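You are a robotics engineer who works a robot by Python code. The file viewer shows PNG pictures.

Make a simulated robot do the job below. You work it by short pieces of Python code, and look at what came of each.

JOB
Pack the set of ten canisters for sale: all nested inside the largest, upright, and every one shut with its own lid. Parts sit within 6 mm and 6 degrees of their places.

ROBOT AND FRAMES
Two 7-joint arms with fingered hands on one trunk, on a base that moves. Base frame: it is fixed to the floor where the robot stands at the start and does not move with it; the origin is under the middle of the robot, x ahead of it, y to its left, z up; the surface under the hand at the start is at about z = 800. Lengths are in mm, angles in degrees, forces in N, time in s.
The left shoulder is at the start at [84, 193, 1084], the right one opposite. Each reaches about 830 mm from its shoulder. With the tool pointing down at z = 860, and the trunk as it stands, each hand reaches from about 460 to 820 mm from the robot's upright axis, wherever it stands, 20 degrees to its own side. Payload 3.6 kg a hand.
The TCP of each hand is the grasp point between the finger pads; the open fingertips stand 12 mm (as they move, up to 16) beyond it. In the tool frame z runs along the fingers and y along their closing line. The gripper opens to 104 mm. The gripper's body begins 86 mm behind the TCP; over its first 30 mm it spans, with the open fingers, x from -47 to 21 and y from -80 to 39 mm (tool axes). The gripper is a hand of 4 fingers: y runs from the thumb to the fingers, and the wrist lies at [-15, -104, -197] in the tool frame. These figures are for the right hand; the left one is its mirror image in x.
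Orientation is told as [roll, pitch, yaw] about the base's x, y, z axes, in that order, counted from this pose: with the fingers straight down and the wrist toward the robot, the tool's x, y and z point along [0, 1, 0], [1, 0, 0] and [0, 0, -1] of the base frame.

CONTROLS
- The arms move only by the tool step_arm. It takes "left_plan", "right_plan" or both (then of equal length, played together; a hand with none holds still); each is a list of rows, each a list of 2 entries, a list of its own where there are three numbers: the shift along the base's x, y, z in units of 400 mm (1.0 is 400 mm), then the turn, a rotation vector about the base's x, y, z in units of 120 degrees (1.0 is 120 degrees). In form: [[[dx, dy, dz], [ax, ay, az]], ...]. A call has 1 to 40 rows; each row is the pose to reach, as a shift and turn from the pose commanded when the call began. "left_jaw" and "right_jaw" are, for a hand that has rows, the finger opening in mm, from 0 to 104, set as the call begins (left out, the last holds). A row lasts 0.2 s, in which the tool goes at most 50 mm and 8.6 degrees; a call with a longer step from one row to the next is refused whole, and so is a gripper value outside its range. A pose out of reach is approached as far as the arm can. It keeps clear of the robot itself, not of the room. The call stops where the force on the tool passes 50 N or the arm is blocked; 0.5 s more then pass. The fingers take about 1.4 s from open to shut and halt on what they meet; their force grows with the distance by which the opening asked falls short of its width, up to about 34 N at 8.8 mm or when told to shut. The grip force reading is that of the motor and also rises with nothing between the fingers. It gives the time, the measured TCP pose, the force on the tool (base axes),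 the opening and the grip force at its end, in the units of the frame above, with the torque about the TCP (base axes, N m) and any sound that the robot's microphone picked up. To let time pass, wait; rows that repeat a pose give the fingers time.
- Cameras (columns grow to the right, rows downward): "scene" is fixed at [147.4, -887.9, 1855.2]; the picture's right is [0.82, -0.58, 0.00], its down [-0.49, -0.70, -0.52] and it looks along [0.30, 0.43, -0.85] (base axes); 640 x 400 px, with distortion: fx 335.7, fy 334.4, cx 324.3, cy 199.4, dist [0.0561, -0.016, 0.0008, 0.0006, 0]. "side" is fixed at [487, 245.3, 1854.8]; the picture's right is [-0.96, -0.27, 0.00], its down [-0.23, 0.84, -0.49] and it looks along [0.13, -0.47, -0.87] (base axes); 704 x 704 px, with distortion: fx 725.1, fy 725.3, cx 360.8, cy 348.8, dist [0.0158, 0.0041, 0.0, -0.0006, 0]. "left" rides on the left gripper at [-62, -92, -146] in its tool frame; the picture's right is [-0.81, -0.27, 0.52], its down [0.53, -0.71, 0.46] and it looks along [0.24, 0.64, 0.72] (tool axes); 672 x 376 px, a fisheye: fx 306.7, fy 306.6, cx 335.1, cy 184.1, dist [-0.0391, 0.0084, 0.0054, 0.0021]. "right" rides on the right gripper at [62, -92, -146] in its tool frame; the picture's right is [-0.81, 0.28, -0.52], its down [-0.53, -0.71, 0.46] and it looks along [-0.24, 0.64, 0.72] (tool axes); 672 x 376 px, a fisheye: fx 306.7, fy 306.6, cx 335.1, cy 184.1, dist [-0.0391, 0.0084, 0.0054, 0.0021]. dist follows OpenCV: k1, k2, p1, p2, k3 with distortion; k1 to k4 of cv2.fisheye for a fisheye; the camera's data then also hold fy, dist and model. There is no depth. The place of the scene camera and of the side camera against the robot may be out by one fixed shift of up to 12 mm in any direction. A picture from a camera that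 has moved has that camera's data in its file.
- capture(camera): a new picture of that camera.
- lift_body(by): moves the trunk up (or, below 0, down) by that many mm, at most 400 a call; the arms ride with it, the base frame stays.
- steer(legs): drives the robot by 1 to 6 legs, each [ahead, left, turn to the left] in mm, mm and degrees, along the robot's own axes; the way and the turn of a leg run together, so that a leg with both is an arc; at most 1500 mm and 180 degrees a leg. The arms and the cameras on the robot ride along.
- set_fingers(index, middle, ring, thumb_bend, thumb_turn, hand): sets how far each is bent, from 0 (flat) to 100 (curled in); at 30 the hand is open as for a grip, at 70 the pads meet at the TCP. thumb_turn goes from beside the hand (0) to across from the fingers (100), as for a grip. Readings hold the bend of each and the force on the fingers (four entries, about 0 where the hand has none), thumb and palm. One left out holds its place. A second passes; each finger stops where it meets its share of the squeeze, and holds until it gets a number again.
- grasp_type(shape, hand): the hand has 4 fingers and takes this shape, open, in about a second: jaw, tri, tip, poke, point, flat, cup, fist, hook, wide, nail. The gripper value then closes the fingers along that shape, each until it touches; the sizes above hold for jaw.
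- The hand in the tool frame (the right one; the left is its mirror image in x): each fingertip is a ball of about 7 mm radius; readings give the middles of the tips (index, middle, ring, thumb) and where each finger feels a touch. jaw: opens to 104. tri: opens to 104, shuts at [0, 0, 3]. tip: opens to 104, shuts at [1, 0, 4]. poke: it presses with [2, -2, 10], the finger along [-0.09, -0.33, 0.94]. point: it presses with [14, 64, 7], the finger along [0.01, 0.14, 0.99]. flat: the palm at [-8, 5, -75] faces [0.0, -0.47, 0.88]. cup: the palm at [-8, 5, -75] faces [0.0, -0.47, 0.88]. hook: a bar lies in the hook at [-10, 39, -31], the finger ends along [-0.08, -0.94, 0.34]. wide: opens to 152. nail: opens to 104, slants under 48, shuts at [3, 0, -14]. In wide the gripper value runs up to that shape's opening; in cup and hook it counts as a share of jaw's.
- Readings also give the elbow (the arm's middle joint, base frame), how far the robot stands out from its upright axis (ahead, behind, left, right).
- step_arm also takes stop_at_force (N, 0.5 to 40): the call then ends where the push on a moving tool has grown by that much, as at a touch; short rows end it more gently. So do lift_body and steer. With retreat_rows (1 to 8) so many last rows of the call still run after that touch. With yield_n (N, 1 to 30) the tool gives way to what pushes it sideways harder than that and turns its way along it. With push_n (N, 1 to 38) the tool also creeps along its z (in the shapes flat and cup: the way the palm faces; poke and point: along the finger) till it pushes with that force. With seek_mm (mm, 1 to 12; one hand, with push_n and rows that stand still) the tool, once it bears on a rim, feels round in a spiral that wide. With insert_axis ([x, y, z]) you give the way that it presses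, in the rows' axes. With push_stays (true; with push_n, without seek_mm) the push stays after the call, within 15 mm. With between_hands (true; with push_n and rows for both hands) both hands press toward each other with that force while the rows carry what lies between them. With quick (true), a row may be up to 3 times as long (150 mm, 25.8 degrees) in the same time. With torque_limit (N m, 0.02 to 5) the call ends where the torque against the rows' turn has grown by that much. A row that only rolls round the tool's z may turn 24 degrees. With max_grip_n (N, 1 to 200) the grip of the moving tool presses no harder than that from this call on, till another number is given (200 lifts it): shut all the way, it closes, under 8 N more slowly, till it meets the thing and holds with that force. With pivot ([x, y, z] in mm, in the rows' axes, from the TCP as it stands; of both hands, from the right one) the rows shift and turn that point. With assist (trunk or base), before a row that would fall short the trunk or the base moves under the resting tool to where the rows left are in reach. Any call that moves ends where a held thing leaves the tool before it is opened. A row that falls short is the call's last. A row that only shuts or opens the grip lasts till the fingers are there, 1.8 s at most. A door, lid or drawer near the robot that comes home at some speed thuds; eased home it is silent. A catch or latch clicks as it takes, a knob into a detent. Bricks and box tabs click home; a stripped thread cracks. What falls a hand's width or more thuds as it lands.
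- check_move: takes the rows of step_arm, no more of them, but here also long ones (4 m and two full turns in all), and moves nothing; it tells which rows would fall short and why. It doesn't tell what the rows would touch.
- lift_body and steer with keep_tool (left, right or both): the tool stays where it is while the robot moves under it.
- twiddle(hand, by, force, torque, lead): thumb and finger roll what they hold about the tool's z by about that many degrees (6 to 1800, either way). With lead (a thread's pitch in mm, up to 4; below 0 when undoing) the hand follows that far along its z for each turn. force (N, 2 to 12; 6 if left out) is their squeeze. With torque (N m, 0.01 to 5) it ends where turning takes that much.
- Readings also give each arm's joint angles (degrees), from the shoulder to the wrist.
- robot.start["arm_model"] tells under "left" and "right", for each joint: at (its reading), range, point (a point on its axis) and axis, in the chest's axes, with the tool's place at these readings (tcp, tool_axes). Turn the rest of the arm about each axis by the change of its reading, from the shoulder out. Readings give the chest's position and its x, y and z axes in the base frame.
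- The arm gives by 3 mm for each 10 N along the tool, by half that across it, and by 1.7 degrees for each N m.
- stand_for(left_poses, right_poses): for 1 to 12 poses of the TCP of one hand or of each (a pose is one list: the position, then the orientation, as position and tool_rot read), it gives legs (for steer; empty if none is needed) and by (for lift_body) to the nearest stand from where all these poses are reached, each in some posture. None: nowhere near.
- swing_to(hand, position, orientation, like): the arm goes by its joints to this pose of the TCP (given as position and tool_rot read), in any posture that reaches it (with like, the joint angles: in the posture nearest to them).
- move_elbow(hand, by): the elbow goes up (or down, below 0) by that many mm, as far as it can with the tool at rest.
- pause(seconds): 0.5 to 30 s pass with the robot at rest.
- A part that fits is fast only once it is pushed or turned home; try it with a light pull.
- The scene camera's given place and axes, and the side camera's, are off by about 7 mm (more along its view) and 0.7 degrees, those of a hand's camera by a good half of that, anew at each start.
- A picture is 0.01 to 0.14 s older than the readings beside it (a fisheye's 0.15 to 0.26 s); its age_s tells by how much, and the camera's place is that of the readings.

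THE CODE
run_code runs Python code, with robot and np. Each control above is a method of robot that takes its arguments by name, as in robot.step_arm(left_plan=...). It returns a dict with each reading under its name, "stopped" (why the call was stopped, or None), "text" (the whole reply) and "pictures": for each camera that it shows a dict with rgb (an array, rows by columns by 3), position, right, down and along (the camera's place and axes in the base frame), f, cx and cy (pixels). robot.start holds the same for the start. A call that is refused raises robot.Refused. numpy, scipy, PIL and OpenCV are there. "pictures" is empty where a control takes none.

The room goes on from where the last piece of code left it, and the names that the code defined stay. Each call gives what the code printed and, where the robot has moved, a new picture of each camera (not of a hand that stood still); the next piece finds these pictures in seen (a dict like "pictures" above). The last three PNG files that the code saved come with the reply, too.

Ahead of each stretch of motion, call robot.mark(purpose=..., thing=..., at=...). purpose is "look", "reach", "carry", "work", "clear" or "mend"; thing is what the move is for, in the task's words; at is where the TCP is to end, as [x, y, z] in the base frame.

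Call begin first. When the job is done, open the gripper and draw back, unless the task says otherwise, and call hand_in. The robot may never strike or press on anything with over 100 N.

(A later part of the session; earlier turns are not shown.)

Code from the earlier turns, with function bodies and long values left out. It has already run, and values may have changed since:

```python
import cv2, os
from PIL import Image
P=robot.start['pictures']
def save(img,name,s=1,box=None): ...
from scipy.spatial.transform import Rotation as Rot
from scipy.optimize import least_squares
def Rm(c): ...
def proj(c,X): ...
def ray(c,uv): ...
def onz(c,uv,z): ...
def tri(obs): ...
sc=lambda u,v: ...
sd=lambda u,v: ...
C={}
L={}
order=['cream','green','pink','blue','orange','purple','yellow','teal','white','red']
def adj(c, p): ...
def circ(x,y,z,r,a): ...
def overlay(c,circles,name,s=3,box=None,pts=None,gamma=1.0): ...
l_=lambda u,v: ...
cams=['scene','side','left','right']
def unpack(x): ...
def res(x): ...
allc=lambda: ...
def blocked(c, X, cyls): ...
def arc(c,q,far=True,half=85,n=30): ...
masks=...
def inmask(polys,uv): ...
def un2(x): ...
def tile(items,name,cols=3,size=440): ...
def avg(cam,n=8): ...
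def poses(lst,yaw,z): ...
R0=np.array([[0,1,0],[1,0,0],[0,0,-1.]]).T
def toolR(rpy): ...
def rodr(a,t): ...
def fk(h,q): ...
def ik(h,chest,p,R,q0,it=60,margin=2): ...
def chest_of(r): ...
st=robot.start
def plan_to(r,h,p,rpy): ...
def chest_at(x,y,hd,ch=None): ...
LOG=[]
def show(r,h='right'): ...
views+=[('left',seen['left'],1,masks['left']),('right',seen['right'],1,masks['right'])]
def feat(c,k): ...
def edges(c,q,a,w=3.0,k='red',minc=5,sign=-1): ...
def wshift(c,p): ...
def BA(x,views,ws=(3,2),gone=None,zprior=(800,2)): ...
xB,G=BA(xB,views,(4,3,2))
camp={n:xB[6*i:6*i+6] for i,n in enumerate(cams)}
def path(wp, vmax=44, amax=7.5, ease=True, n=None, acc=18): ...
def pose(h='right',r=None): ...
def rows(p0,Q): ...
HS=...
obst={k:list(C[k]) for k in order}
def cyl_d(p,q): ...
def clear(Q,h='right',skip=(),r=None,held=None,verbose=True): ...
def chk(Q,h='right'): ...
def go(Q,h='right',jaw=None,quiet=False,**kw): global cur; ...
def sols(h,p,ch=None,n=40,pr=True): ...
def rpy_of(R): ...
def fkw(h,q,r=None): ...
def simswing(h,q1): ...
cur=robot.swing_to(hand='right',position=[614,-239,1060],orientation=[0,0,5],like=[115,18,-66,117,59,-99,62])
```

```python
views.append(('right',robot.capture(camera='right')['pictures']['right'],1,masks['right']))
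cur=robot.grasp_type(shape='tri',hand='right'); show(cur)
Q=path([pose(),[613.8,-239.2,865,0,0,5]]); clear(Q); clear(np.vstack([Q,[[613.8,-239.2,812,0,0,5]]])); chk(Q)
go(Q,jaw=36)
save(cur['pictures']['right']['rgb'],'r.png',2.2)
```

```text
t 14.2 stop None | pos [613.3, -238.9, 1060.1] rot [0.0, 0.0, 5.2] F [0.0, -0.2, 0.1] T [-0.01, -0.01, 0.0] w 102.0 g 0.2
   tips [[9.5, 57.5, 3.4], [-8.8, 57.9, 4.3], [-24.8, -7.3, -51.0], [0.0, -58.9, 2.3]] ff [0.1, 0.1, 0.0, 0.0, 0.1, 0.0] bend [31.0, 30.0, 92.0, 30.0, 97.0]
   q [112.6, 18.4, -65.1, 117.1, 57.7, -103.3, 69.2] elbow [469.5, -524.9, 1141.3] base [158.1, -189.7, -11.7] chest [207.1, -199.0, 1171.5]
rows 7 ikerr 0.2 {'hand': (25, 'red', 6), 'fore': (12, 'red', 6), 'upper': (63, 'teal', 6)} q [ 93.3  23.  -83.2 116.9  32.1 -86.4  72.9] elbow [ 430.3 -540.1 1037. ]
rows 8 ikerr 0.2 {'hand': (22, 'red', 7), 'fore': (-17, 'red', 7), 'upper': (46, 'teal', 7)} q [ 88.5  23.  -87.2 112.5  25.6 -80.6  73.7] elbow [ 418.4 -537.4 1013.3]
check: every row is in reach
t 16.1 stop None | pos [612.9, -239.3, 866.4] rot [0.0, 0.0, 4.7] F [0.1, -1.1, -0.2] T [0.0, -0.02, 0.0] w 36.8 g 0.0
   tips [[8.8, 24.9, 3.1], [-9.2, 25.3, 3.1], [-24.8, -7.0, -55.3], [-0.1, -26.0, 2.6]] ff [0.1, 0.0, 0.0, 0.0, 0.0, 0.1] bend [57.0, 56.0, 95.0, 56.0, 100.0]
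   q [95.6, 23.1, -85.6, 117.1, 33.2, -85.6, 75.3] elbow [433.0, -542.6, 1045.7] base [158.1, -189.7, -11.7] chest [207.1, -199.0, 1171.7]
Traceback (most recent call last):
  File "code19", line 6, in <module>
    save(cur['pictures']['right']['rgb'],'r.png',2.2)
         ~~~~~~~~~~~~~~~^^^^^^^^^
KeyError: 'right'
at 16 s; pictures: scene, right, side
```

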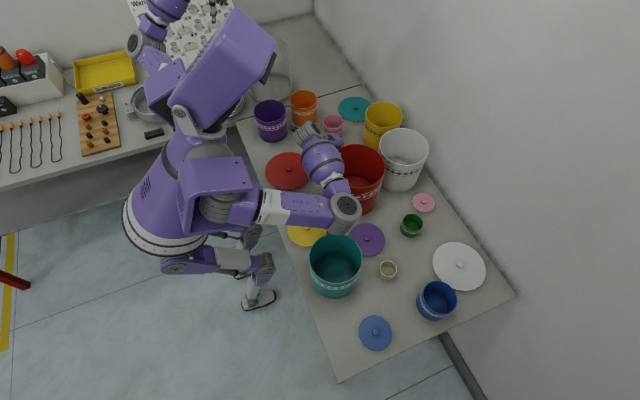

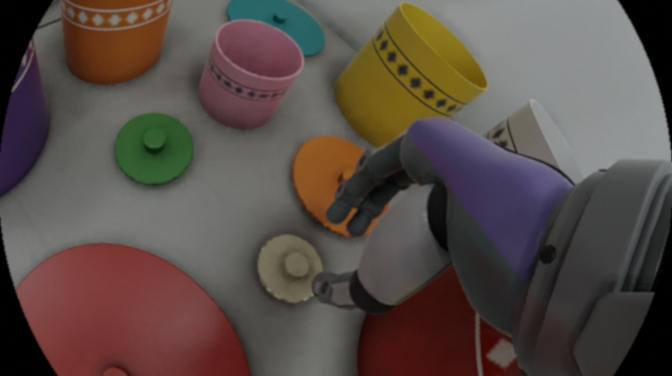

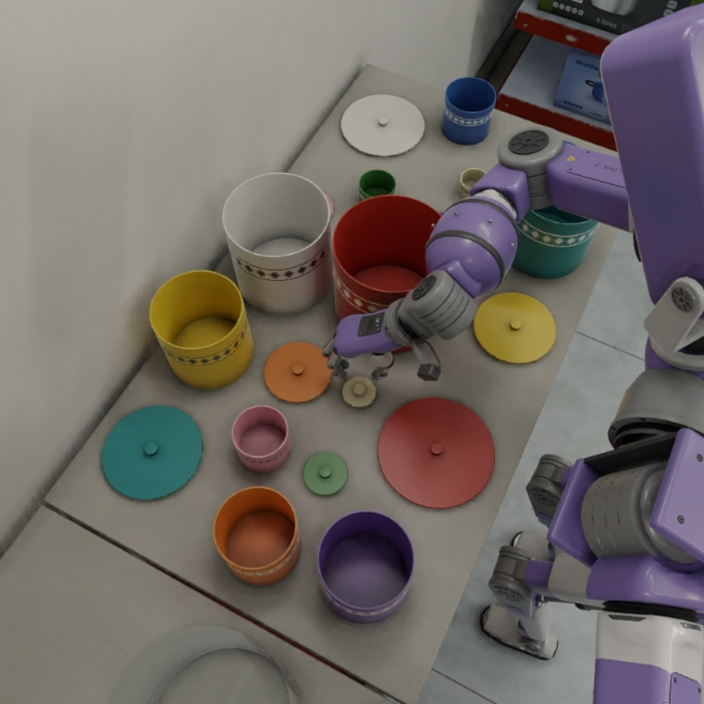

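```python
def cap(n):
    return robot.capture(camera=n)['pictures'][n]
def cal(n,c=None):
    c=c or cap(n); feat(c,'red');feat(c,'white'); return adj(c,camp[n])
mask_tri=[[(322,215),(355,150),(420,110),(672,150),(672,376),(505,340),(450,275),(385,320),(345,315),(305,295),(312,268),(350,265),(350,240)]]
c=cap('right'); views.append(('right',c,1,mask_tri))
xB,G=BA(xB,views,(4,3,2))
camp={n:xB[6*i:6*i+6] for i,n in enumerate(cams)}
for k in order: C[k]=list(G['rim',k]);L[k]=list(G['lt',k]);print(k,np.array(C[k]),np.array(L[k]))
def drawarm(n,name,s,box):
    c=cal(n); im=overlay(c,[],None,s,box); p=pose();R=toolR(p[3:]); _,pts=fkw('right',cur['right_joint angles'])
    sp=[(p[:3]+R@np.array(a),rr) for a,rr in HS]+[(pts[3]+(pts[5]-pts[3])*t,rr) for t,rr in FS]
    for a,rr in sp:
        u=(proj(c,a)[0]+.5-box[:2])*s; cv2.circle(im,(int(u[0]),int(u[1])),int(rr*c['f']/((a-c['position'])@c['along'])*s),(0,255,0),1)
    Image.fromarray(im).save(name)
FS=[(0,62),(.25,50),(.5,68),(.7,74),(.9,60)]
drawarm('side','a1.png',3.5,(300,110,640,420)); drawarm('scene','a2.png',7,(250,110,400,260))
overlay(cal('right',c),[C[k] for k in order[:7]]+[L[k] for k in order],'a3.png',3,(0,0,450,376),gamma=.7);
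```

```text
[798.37, 3.75, 3.36, 26.48, 7.03, 31.95, 16.96, 0.33] med [0.11, 0.14, 0.14, 0.2, 0.14, 0.18, 0.15, 0.2, 0.13, 0.24]
[798.32, 3.84, 3.46, 26.5, 7.03, 31.98, 16.97, 0.36] med [0.12, 0.13, 0.14, 0.2, 0.14, 0.18, 0.15, 0.2, 0.13, 0.26]
[798.3, 3.86, 3.49, 26.49, 7.03, 32.01, 16.97, 0.37] med [0.12, 0.13, 0.14, 0.2, 0.13, 0.18, 0.15, 0.2, 0.13, 0.24]
cams [[-5.16, 8.61, -2.04, 0.08, -0.03, -0.32], [1.68, 1.24, 3.22, -0.17, 0.47, -0.17], [0.07, -0.18, -5.38, -0.26, -0.05, -0.07], [2.44, 0.23, 0.68, 0.03, -0.41, 0.01]]
views [[-0.27, -0.3, -0.03, -0.03, 0.01, -0.07], [0.01, -0.7, 0.06, -0.06, -0.02, -0.08], [-0.07, 1.32, -0.05, 0.17, 0.04, 0.17], [-0.3, 1.59, -1.21, 0.12, 0.11, 0.23], [0.3, -1.11, 0.19, -0.13, -0.05, -0.09], [-0.32, -1.04, 0.87, -0.11, -0.1, -0.05], [-0.08, 0.08, -0.34, 0.01, 0.07, -0.05], [0.8, 0.18, 0.66, 0.06, -0.03, -0.04]]
cream [ 519.  -706.   830.3   26.5] [ 612.4 -240.1  802.2   26.9]
green [ 685.8 -630.7  847.3   33.5] [625.2 -94.9 802.2  33.9]
pink [ 727.7 -111.9  864.3   40.5] [ 797.3 -580.1  802.2   40.9]
blue [ 563.7 -861.4  881.2   47.6] [ 367.6 -826.2  802.2   47.9]
orange [680.5  30.8 898.2  54.6] [ 717.5 -248.2  802.2   55. ]
purple [528.1  35.  915.2  61.6] [ 535.8 -578.3  802.2   62. ]
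yellow [ 866.6 -247.5  932.1   68.7] [ 391.6 -426.9  802.2   69. ]
teal [ 371.9 -616.   949.1   75.7] [890.1 -59.2 802.2  76.1]
white [ 799.5 -426.1  966.1   82.7] [ 723.3 -820.8  802.2   83.1]
red [ 607.7 -409.   983.    89.7] [ 471.6 -175.3  802.2   90.1]
at 16 s; pictures: a1.png, a2.png, a3.png
```

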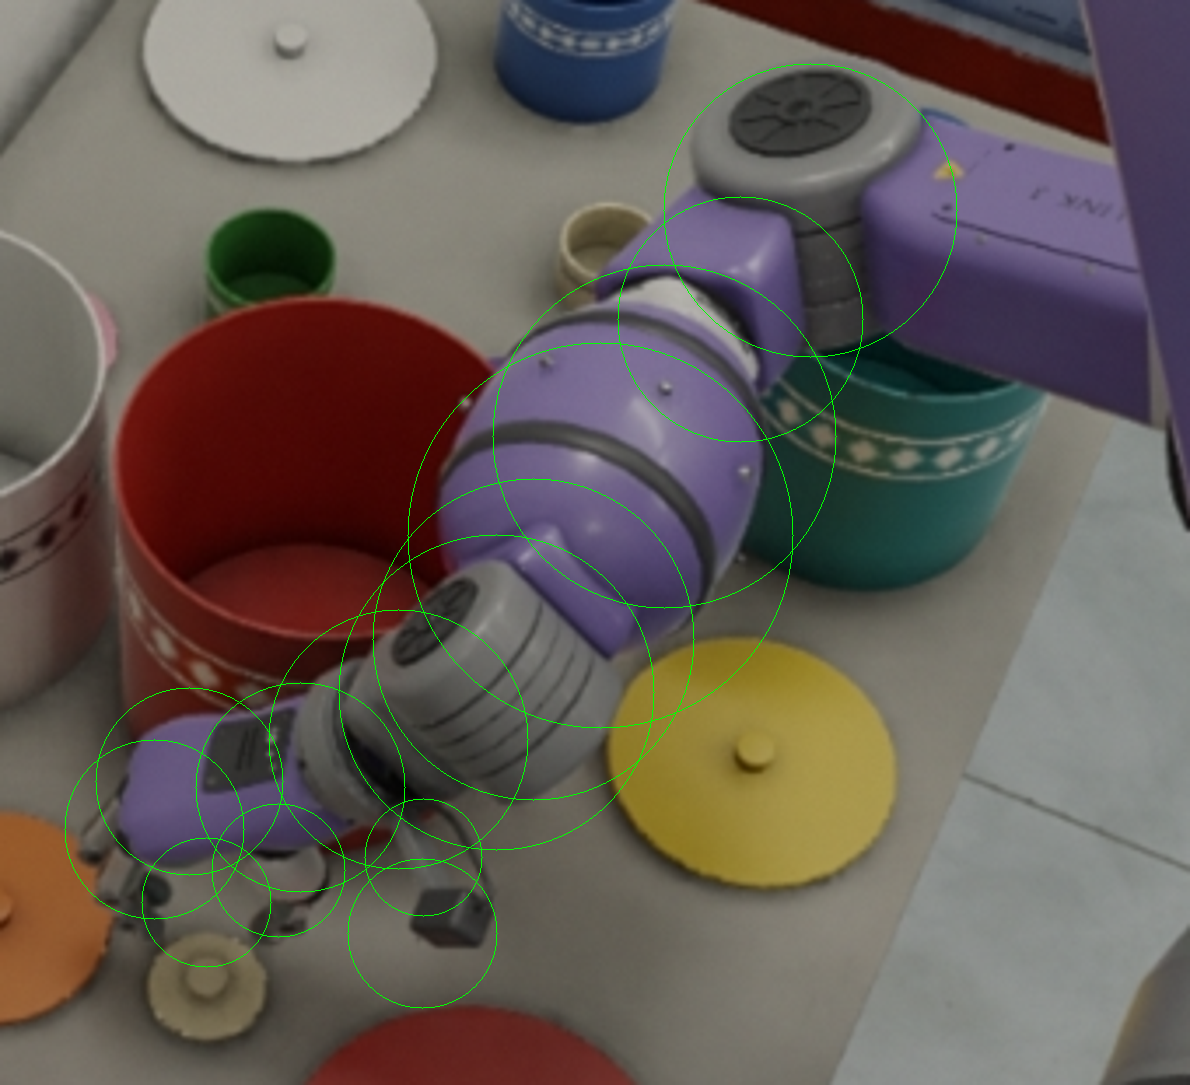

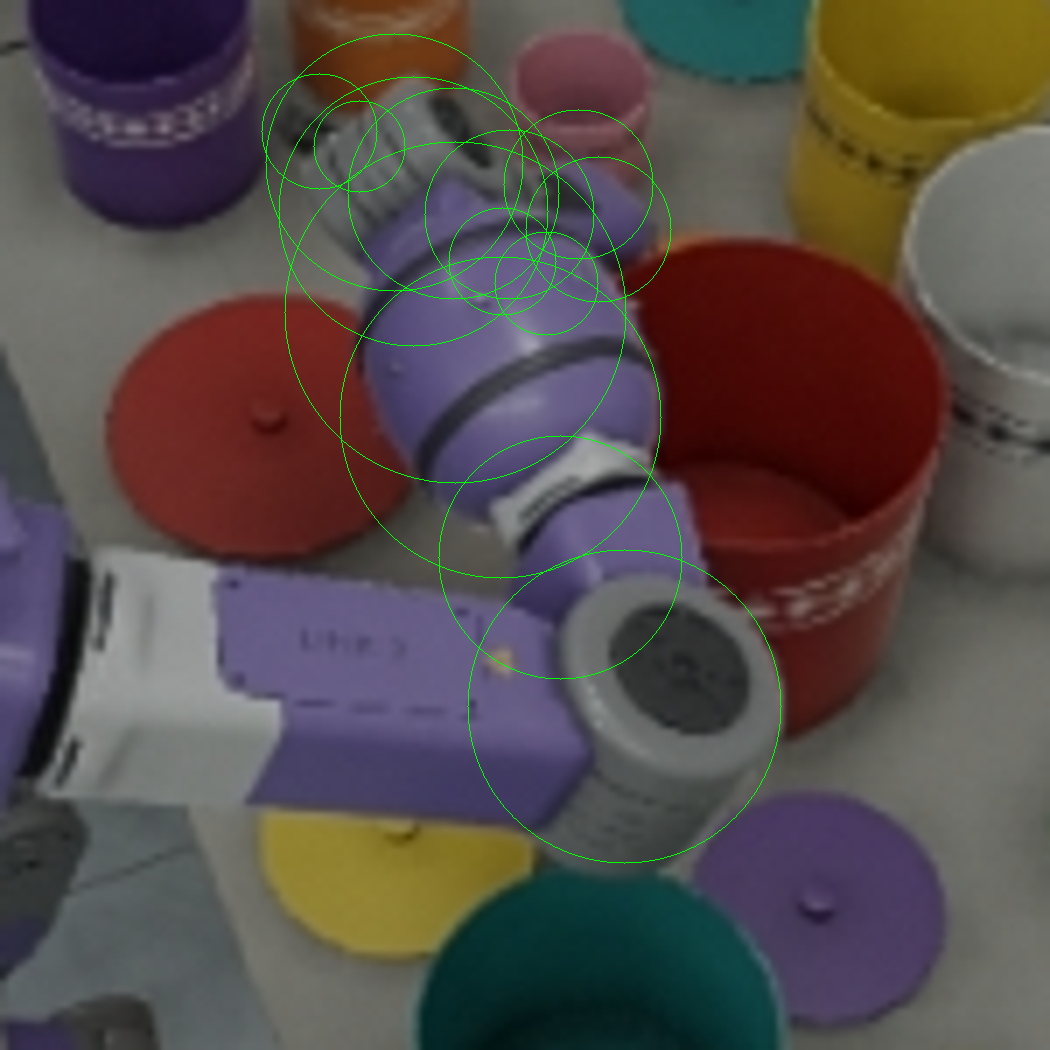

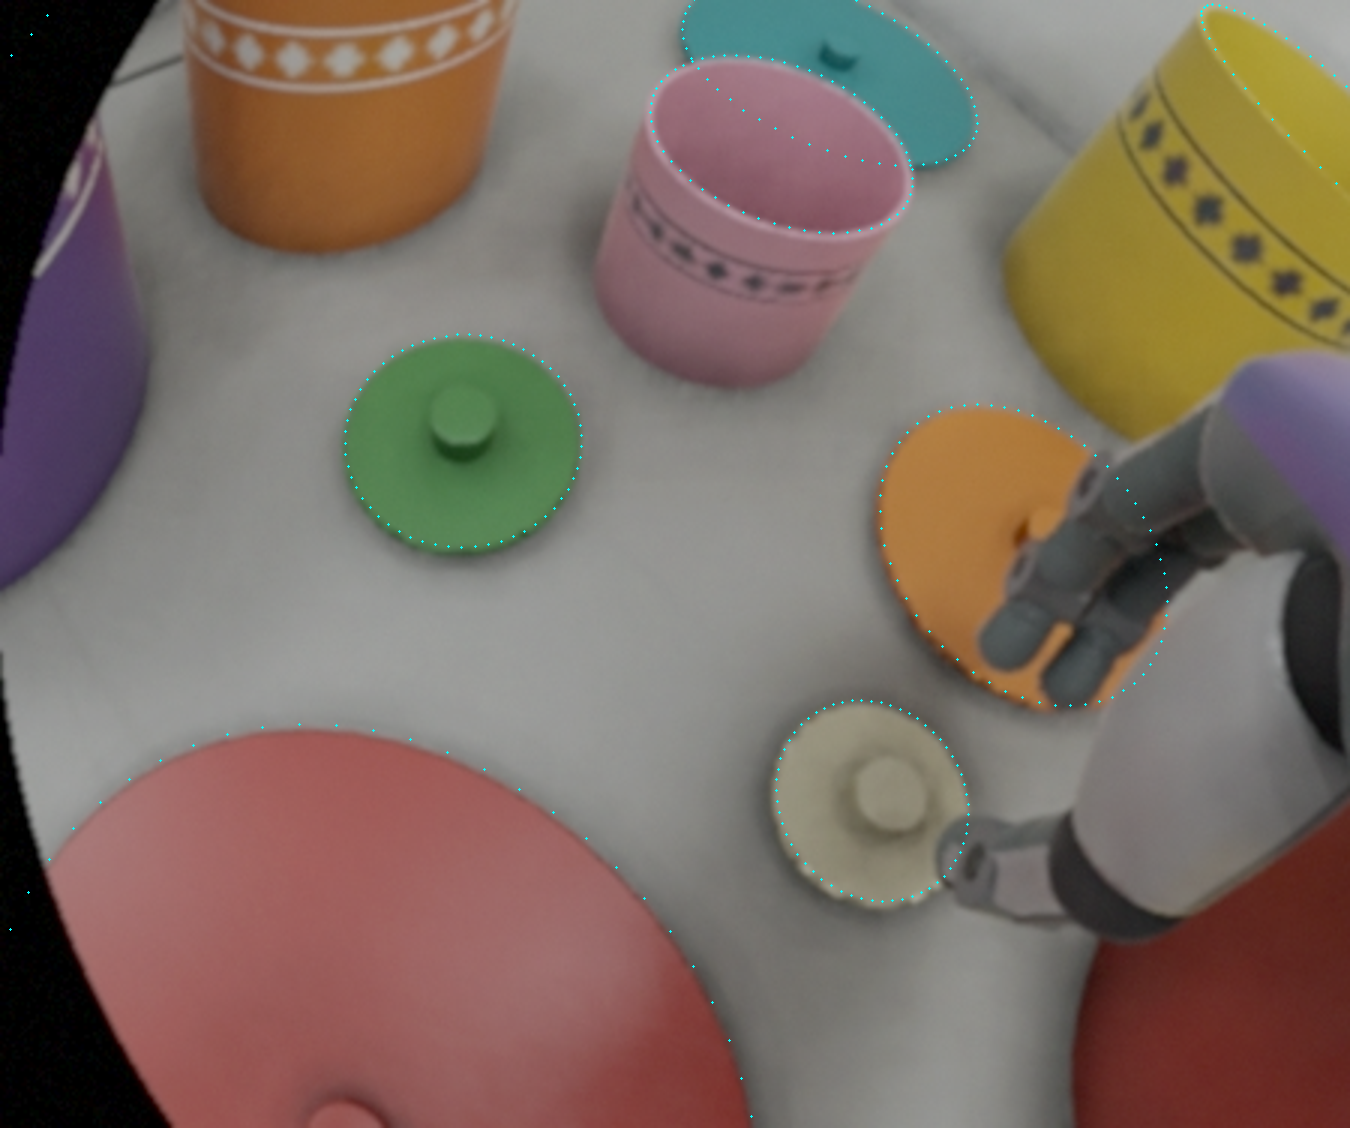

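```python
FS=[(0,68),(.25,45),(.45,58),(.62,65),(.78,52),(1,52)]
HS=[([0,0,-15],22),([0,25,-35],25),([-12,25,-65],34),([0,-30,-60],25),([-12,5,-95],36),([-12,-35,-110],38),([-15,-71,-153],42),([-15,-104,-197],52),([62,-95,-152],22),([35,-88,-155],18)]
def clear(Q,h='right',skip=(),r=None,held=None,verbose=True,q0=None):
    r=r or cur; q=np.array(r[h+'_joint angles'] if q0 is None else q0); ch=chest_of(r); worst={}; emax=0
    for i,p in enumerate(Q):
        p=np.asarray(p,float);R=toolR(p[3:]); q,e,pts=ik(h,ch,p[:3],R,q,it=25,margin=0); emax=max(emax,e)
        sp=[('hand',p[:3]+R@(np.array(c)*([1,1,1] if h=='right' else [-1,1,1])),rr) for c,rr in HS]
        sp+=[('fore',pts[3]+(pts[5]-pts[3])*t,rr) for t,rr in FS]+[('upper',pts[2]+(pts[3]-pts[2])*t,55) for t in(0,.35,.7)]
        for k,o in obst.items():
            for nm,c,rr in sp:
                if k in skip and nm=='hand': continue
                d=cyl_d(c,o)-rr
                if d<worst.get(nm,(1e9,))[0]: worst[nm]=(round(d),k,i)
            if held and k not in skip:
                dr=np.hypot(p[0]-o[0],p[1]-o[1])-o[3]-held[0]; dz=p[2]-held[1]-o[2]; d=max(dr,dz)
                if d<worst.get('held',(1e9,))[0]: worst['held']=(round(d),k,i)
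    if verbose: print('rows',len(Q),'ikerr %.1f'%emax,worst,'q',np.round(q),'elbow',np.round(pts[3]))
    return worst
for k in order: obst[k]=list(C[k])
for yaw in (5,-10,-25,-40): clear(path([pose(),[612.4,-240.1,812,0,0,yaw]]))
cR=cal('right',c)
def box(c,X,hw): u=proj(c,X)[0]; return (int(u[0]-hw),int(u[1]-hw),int(u[0]+hw),int(u[1]+hw))
ims=[]
for k in('green','cream'):
    q=L[k]; ims.append(overlay(cR,[[q[0],q[1],812,9],[q[0],q[1],802.5,9,(255,0,0)]],None,7,box(cR,q[:3],48),gamma=.7))
Image.fromarray(np.hstack(ims)).save('k.png')
```

```text
rows 3 ikerr 0.3 {'hand': (29, 'red', 2), 'fore': (-8, 'red', 2), 'upper': (53, 'teal', 2)} q [ 91.  23. -90. 113.  26. -80.  76.] elbow [ 423. -540. 1023.]
rows 4 ikerr 0.2 {'hand': (31, 'red', 3), 'fore': (-2, 'red', 3), 'upper': (52, 'teal', 3)} q [ 89.  19. -89. 111.  24. -92.  88.] elbow [ 430. -516. 1012.]
rows 6 ikerr 0.2 {'hand': (25, 'red', 5), 'fore': (2, 'red', 5), 'upper': (57, 'teal', 5)} q [  87.   13.  -87.  107.   23. -102.   99.] elbow [ 436. -489. 1002.]
rows 8 ikerr 0.2 {'hand': (21, 'red', 7), 'fore': (4, 'red', 6), 'upper': (62, 'teal', 4)} q [  86.    8.  -85.  102.   23. -112.  109.] elbow [ 439. -461.  994.]
at 16 s; pictures: k.png
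```

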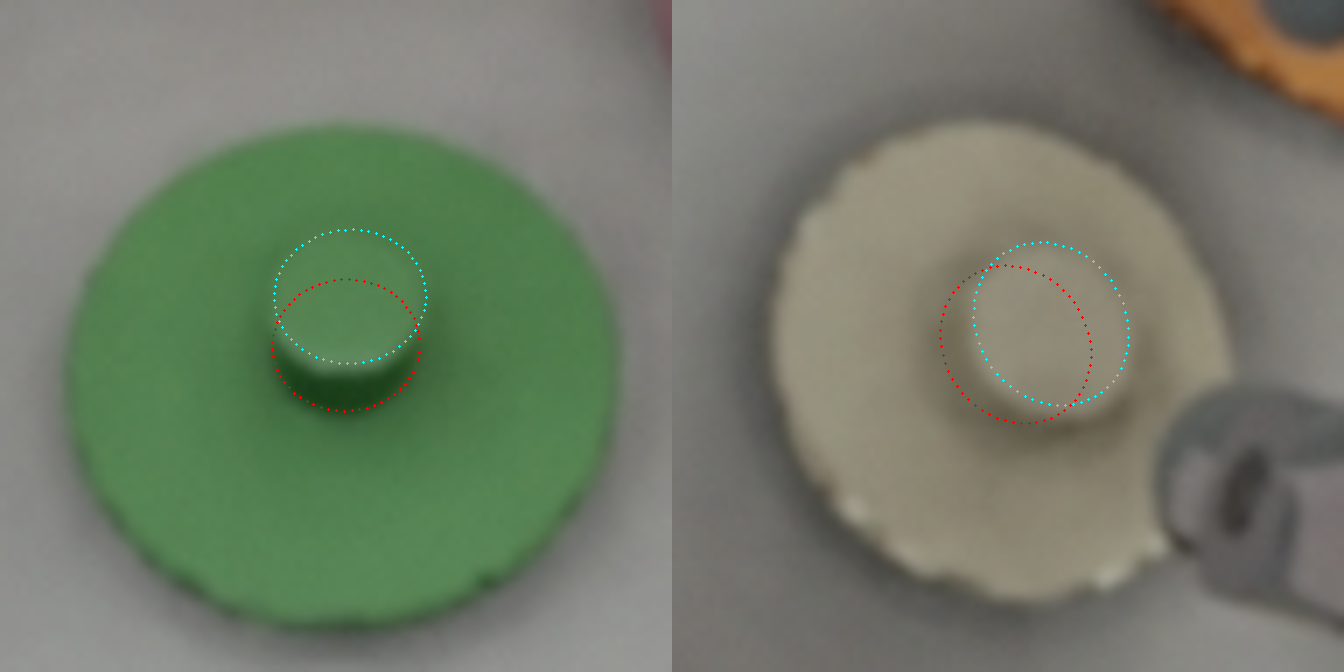

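```python
def fitc(c,q,k,a=None,free=(0,1),polys=(),ws=(5,3,2),zfar=0,sign=-1,occ=(),minc=5,ret=False):
    q=np.array(q[:4],float)
    if a is None: a=np.linspace(0,2*np.pi,72,endpoint=False)
    for w in ws:
        uv,nn,ok=edges(c,q,a,w,k,sign=sign,minc=minc); ok&=~inmask(polys,uv)&~blocked(c,circ(*q,a),occ)
        def f(p):
            q2=q.copy();q2[list(free)]=p; return ((proj(c,circ(*q2,a[ok]))-uv[ok])*nn[ok]).sum(1)
        s=least_squares(f,q[list(free)],loss='cauchy',f_scale=.4); q[list(free)]=s.x
    print('  fit',k,np.round(q,2).tolist(),'n',ok.sum(),'res %.2f'%np.median(np.abs(s.fun)))
    return (q,uv[ok]) if ret else q
q=fitc(cR,L['cream'],'cream',polys=mask_tri,free=(0,1,3))
fitc(cR,L['green'],'green',polys=mask_tri,free=(0,1,3))
cur=robot.move_elbow(hand='right',by=90); show(cur)
Q=path([pose(),[q[0],q[1],819,0,0,0]]); clear(np.vstack([Q,[[q[0],q[1],812,0,0,0]]]))
tq=q.copy()
```

```text
fit cream [610.91, -240.49, 802.16, 27.15] n 60 res 0.18
  fit green [623.73, -95.65, 802.16, 33.82] n 72 res 0.11
t 17.2 stop None | pos [612.7, -239.2, 866.4] rot [0.0, -0.1, 4.7] F [-0.1, 0.6, 0.2] T [0.01, 0.04, 0.01] w 36.8 g 0.1
   tips [[8.8, 24.9, 3.1], [-9.2, 25.3, 3.1], [-24.8, -7.0, -55.3], [-0.1, -26.0, 2.6]] ff [0.0, 0.0, 0.0, 0.0, 0.0, 0.1] bend [57.0, 56.0, 95.0, 56.0, 100.0]
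   q [115.3, 21.4, -105.5, 117.3, 40.9, -74.1, 91.0] elbow [460.9, -538.1, 1132.4] base [158.1, -189.7, -11.7] chest [207.2, -199.1, 1169.4]
rows 4 ikerr 0.3 {'hand': (31, 'red', 3), 'fore': (7, 'red', 3), 'upper': (114, 'teal', 3)} q [ 109.   19. -109.  113.   34.  -75.   97.] elbow [ 460. -527. 1099.]
at 17 s; pictures: scene, side
```

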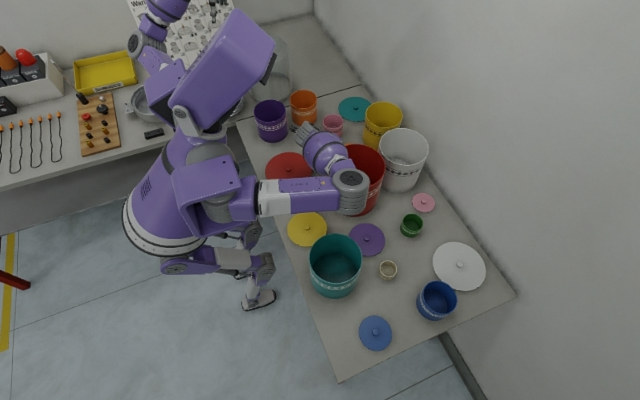

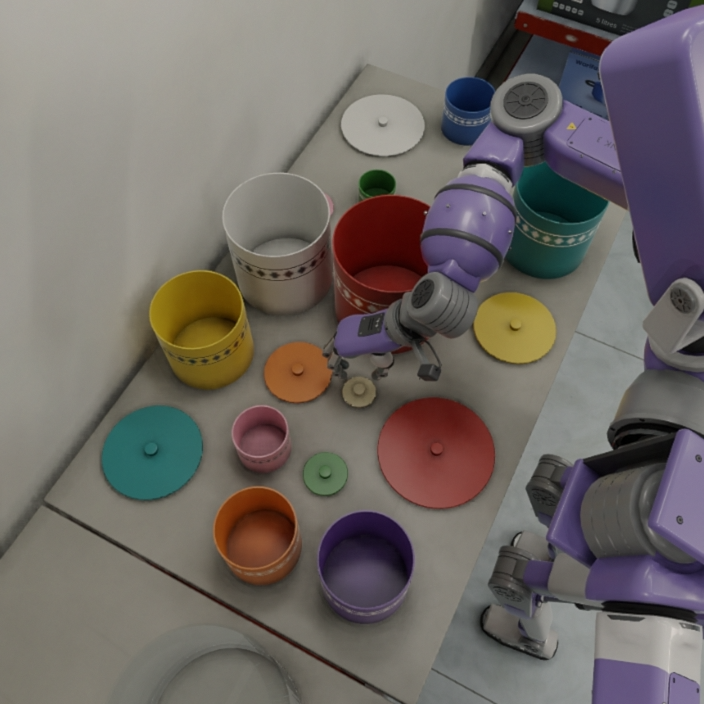

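```python
for yaw in (-10,-20,-30): clear(np.vstack([path([pose(),[tq[0],tq[1],819,0,0,yaw]]),[[tq[0],tq[1],812,0,0,yaw]]]))
def tcp_for(xy,z,yaw,off=(0,1.0)):
    R=toolR([0,0,yaw]); p=np.array([xy[0],xy[1],z])-R@np.array([off[0],off[1],0]); return np.r_[p,0,0,yaw]
go(path([pose(),tcp_for(tq,821,-20)]),jaw=28)
cR=cal('right'); overlay(cR,[L['cream'],[tq[0],tq[1],811,9]],'k.png',6,(250,110,430,260),gamma=.7);
```

```text
rows 5 ikerr 0.2 {'hand': (30, 'red', 3), 'fore': (9, 'red', 4), 'upper': (113, 'teal', 4)} q [ 108.   16. -108.  112.   35.  -83.  105.] elbow [ 466. -512. 1092.]
rows 7 ikerr 0.3 {'hand': (27, 'red', 6), 'fore': (11, 'red', 6), 'upper': (113, 'teal', 6)} q [ 106.   13. -106.  109.   37.  -90.  112.] elbow [ 471. -496. 1086.]
rows 8 ikerr 0.2 {'hand': (23, 'red', 6), 'fore': (15, 'red', 7), 'upper': (105, 'red', 7)} q [ 105.   10. -105.  106.   40.  -96.  120.] elbow [ 474. -480. 1079.]
t 19.1 stop None | pos [611.5, -240.3, 820.0] rot [0.1, -0.1, -20.0] F [0.5, 0.3, 0.7] T [0.0, 0.05, 0.0] w 26.4 g 0.0
   tips [[8.6, 20.8, 3.9], [-9.2, 21.3, 3.6], [-24.8, -7.0, -55.3], [-0.7, -22.1, 2.8]] ff [0.0, 0.0, 0.0, 0.0, 0.1, 0.0] bend [59.0, 60.0, 95.0, 60.0, 100.0]
   q [106.8, 13.2, -105.4, 109.6, 37.7, -90.3, 111.9] elbow [470.6, -497.3, 1088.8] base [158.1, -189.7, -11.7] chest [207.1, -199.0, 1169.8]
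at 19 s; pictures: scene, right, side, k.png
```

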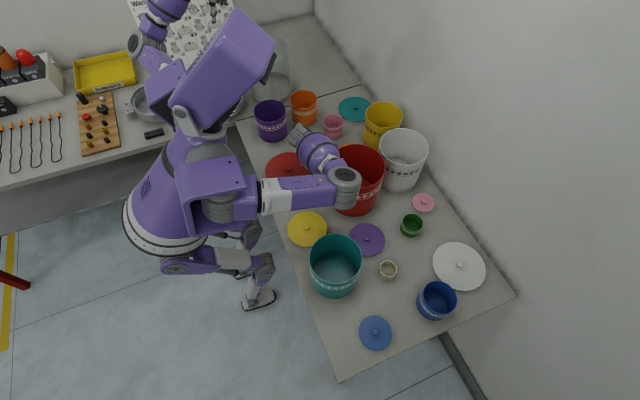

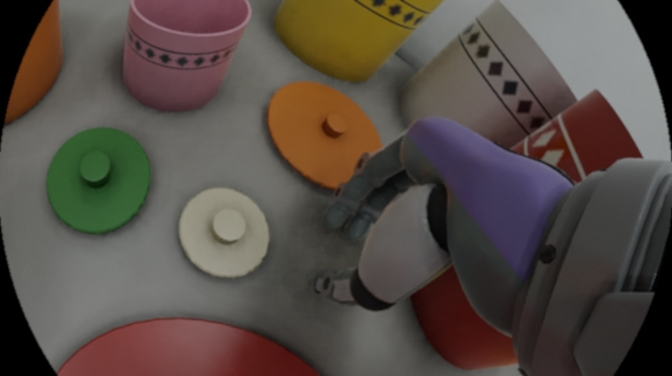

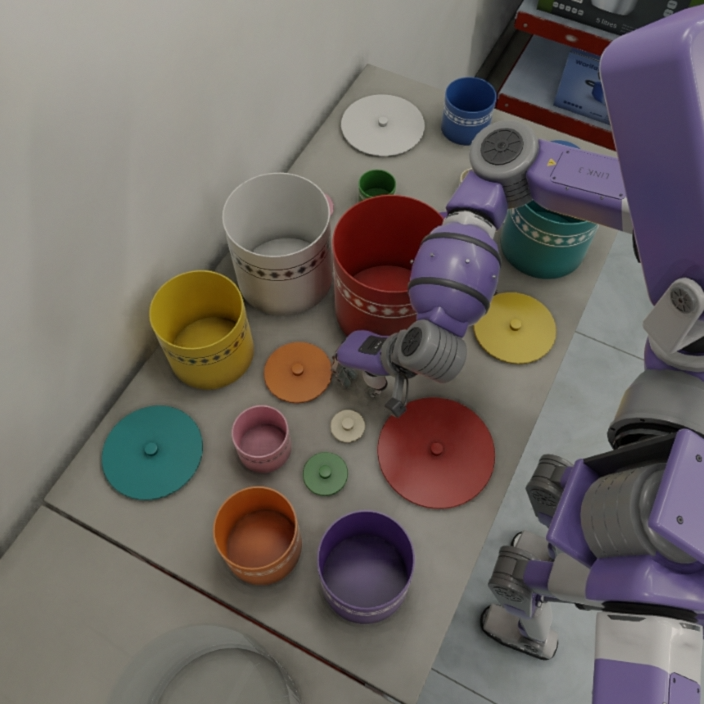

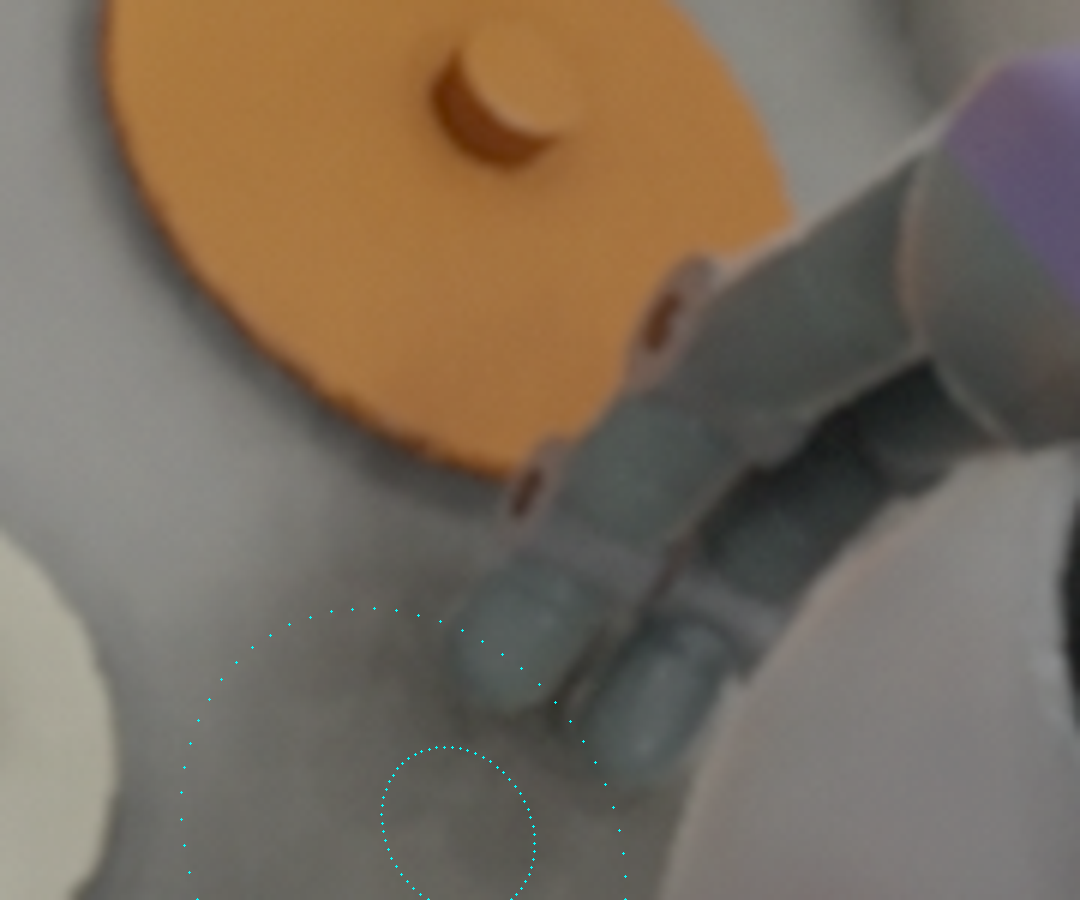

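```python
print(cur['text'])
print(np.round(path([np.r_[612.7,-239.2,866.4,0,-.1,4.7],tcp_for(tq,821,-20)]),1))
S=cal('side')
for k in order:
    fitc(S,C[k],k,a=arc(S,C[k],True,80),occ=[C[j] for j in order if j!=k],ws=(3,2))
X=onz(cR,[224,232],802.2)[0]; print(X)
q=fitc(cR,[X[0],X[1],802.2,27],'cream',free=(0,1,3)); q2=fitc(S,q,'cream',free=(0,1,3))
print(L['green'],L['orange']);fitc(cR,L['green'],'green',free=(0,1,3));fitc(cR,L['orange'],'orange',free=(0,1,3),polys=mask_tri)
overlay(cR,[C[k] for k in order]+[L[k] for k in order]+[[*C[k][:2],798.3,C[k][3],(255,255,0)] for k in order],'k.png',2.3,gamma=.7,pts=proj(cR,pose()[:3]+np.array(cur['right_fingertips'])@toolR(pose()[3:]).T));
```

```text
time: 19.1
left_position: [542.7, 378.2, 1135.2]
left_tool_rot: [-0.2, -0.1, 45.0]
left_force: [0.1, 1.1, 1.1]
left_torque: [0.01, 0.01, 0.0]
left_width: 104.0
left_grasp_force: 0.2
left_shape: jaw
left_bend: [30.0, 30.0, 30.0, 30.0, 97.0]
left_finger forces: [0.0, 0.1, 0.0, 0.0, 0.1, 0.0]
left_fingertips: [[-6.4, 58.1, 2.5], [11.0, 59.0, 3.9], [27.6, 59.9, -0.1], [0.9, -59.1, 1.6]]
left_joint angles: [139.7, 111.2, -68.2, 103.5, 64.5, -103.5, 35.1]
left_elbow: [241.4, 298.7, 1139.6]
right_position: [611.5, -240.3, 820.0]
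right_tool_rot: [0.1, -0.1, -20.0]
right_force: [0.5, 0.3, 0.7]
right_torque: [0.0, 0.05, 0.0]
right_width: 26.4
right_grasp_force: 0.0
right_shape: tri
right_bend: [59.0, 60.0, 95.0, 60.0, 100.0]
right_finger forces: [0.0, 0.0, 0.0, 0.0, 0.1, 0.0]
right_fingertips: [[8.6, 20.8, 3.9], [-9.2, 21.3, 3.6], [-24.8, -7.0, -55.3], [-0.7, -22.1, 2.8]]
right_joint angles: [106.8, 13.2, -105.4, 109.6, 37.7, -90.3, 111.9]
right_elbow: [470.6, -497.3, 1088.8]
right joints allow a turn about the tool's z of: [80.0, -80.0]
trunk travel left (down, up): [-395.0, 141.0]
robot x, y, heading: [158.1, -189.7, -11.7]
stands out: [516.0, 260.0, 711.0, 297.0]
chest position: [207.1, -199.0, 1169.8]
chest axes: [[0.8581, -0.181, -0.4805], [0.2064, 0.9785, -0.0001], [0.4702, -0.0991, 0.877]]
[[ 612.4 -239.3  861.8    0.    -0.1    2.2]
 [ 611.9 -239.5  852.7    0.    -0.1   -2.8]
 [ 611.2 -239.7  841.5    0.    -0.    -8.8]
 [ 610.6 -239.9  831.3    0.    -0.   -14.4]
 [ 610.2 -240.1  824.4    0.    -0.   -18.1]
 [ 610.  -240.1  821.     0.     0.   -20. ]]
  fit cream [519.37, -705.65, 830.32, 26.49] n 12 res 0.09
  fit green [685.74, -630.55, 847.28, 33.52] n 30 res 0.08
  fit pink [727.78, -111.52, 864.25, 40.55] n 30 res 0.06
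  fit blue [563.4, -861.49, 881.22, 47.58] n 30 res 0.11
  fit orange [680.81, 30.52, 898.19, 54.6] n 30 res 0.09
  fit purple [528.16, 35.01, 915.16, 61.63] n 30 res 0.11
  fit yellow [866.51, -248.1, 932.12, 68.66] n 30 res 0.11
  fit teal [318.74, -666.27, 949.09, 75.69] n 4 res 0.20
  fit white [798.33, -427.1, 966.06, 82.72] n 30 res 0.15
  fit red [608.12, -409.21, 983.03, 89.74] n 26 res 0.12
[ 610.6 -178.5  802.2]
  fit cream [611.81, -178.77, 802.2, 27.15] n 72 res 0.18
  fit cream [614.07, -178.87, 802.2, 26.61] n 72 res 0.11
[np.float64(625.1740983954348), np.float64(-94.9134308192244), np.float64(802.1648720310286), np.float64(33.89447068923718)] [np.float64(717.53944360569), np.float64(-248.2117669272767), np.float64(802.1648720310286), np.float64(54.97763597675158)]
  fit green [622.94, -94.47, 802.16, 34.32] n 72 res 0.16
  fit orange [716.12, -248.86, 802.16, 55.9] n 51 res 0.17
at 19 s; pictures: k.png
```

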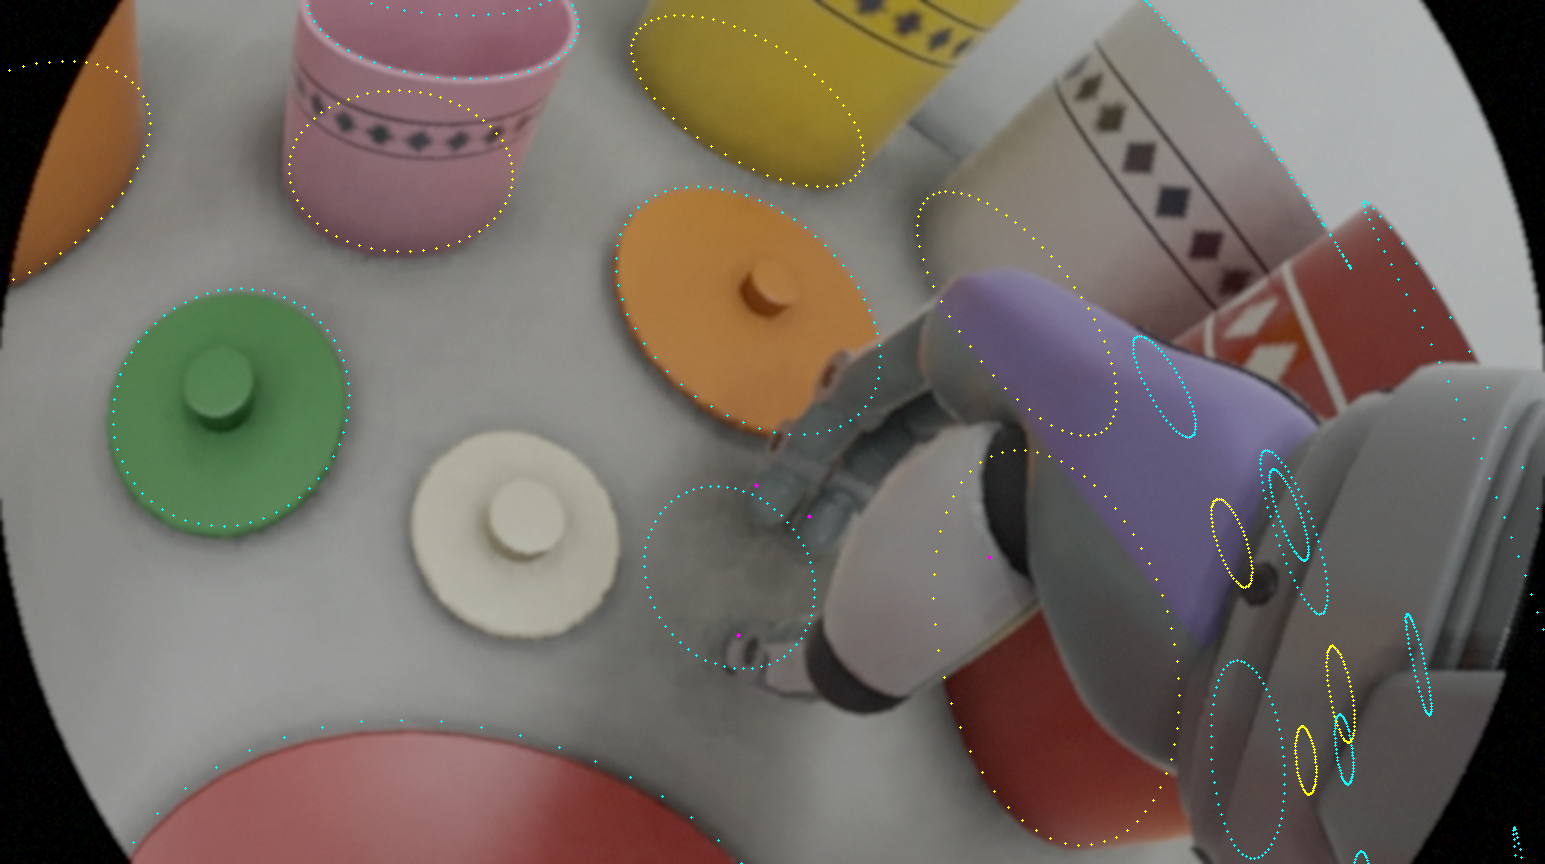

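```python
def tipsW(r,h='right'): p=pose(h,r); return p[:3]+np.array(r[h+'_fingertips'])@toolR(p[3:]).T
def drawtips(c,T,s,bx,gamma=.55,rad=7):
    im=overlay(c,[],None,s,bx,gamma=gamma)
    for X in T:
        v=X-c['position'];d=np.linalg.norm(v);v/=d;a=np.cross(v,[0,0,1.]);a/=np.linalg.norm(a);b=np.cross(v,a);t=np.linspace(0,6.283,30)
        for u in (proj(c,X+rad*(np.outer(np.cos(t),a)+np.outer(np.sin(t),b)))+.5-bx[:2])*s-.5: cv2.circle(im,(int(u[0]),int(u[1])),1,(0,255,0),-1)
    return im
cnow=cap('right')
r865=[l for l in LOG if abs(l['right_position'][2]-866.4)<.2][0]
ims=[drawtips(cnow,tipsW(cur)[[0,1,3]],5,(290,170,400,320)),drawtips(views[-1][1],tipsW(r865)[[0,1,3]],5,(290,170,400,320))]
Image.fromarray(np.hstack(ims)).save('k.png')
ims=[drawtips(P['right'],tipsW(st),5,(280,140,420,370)),drawtips(P['left'],tipsW(st,'left'),5,(270,130,410,360))]
Image.fromarray(np.hstack(ims)).save('k2.png')
ims=[drawtips(S,tipsW(cur)[[0,1,3]],8,(320,330,420,440)),drawtips(cal('side',P['side']),np.vstack([tipsW(st),tipsW(st,'left')]),8,(310,370,390,480))]
Image.fromarray(np.hstack(ims)).save('k3.png')
```

```text
at 19 s; pictures: k.png, k2.png, k3.png
```

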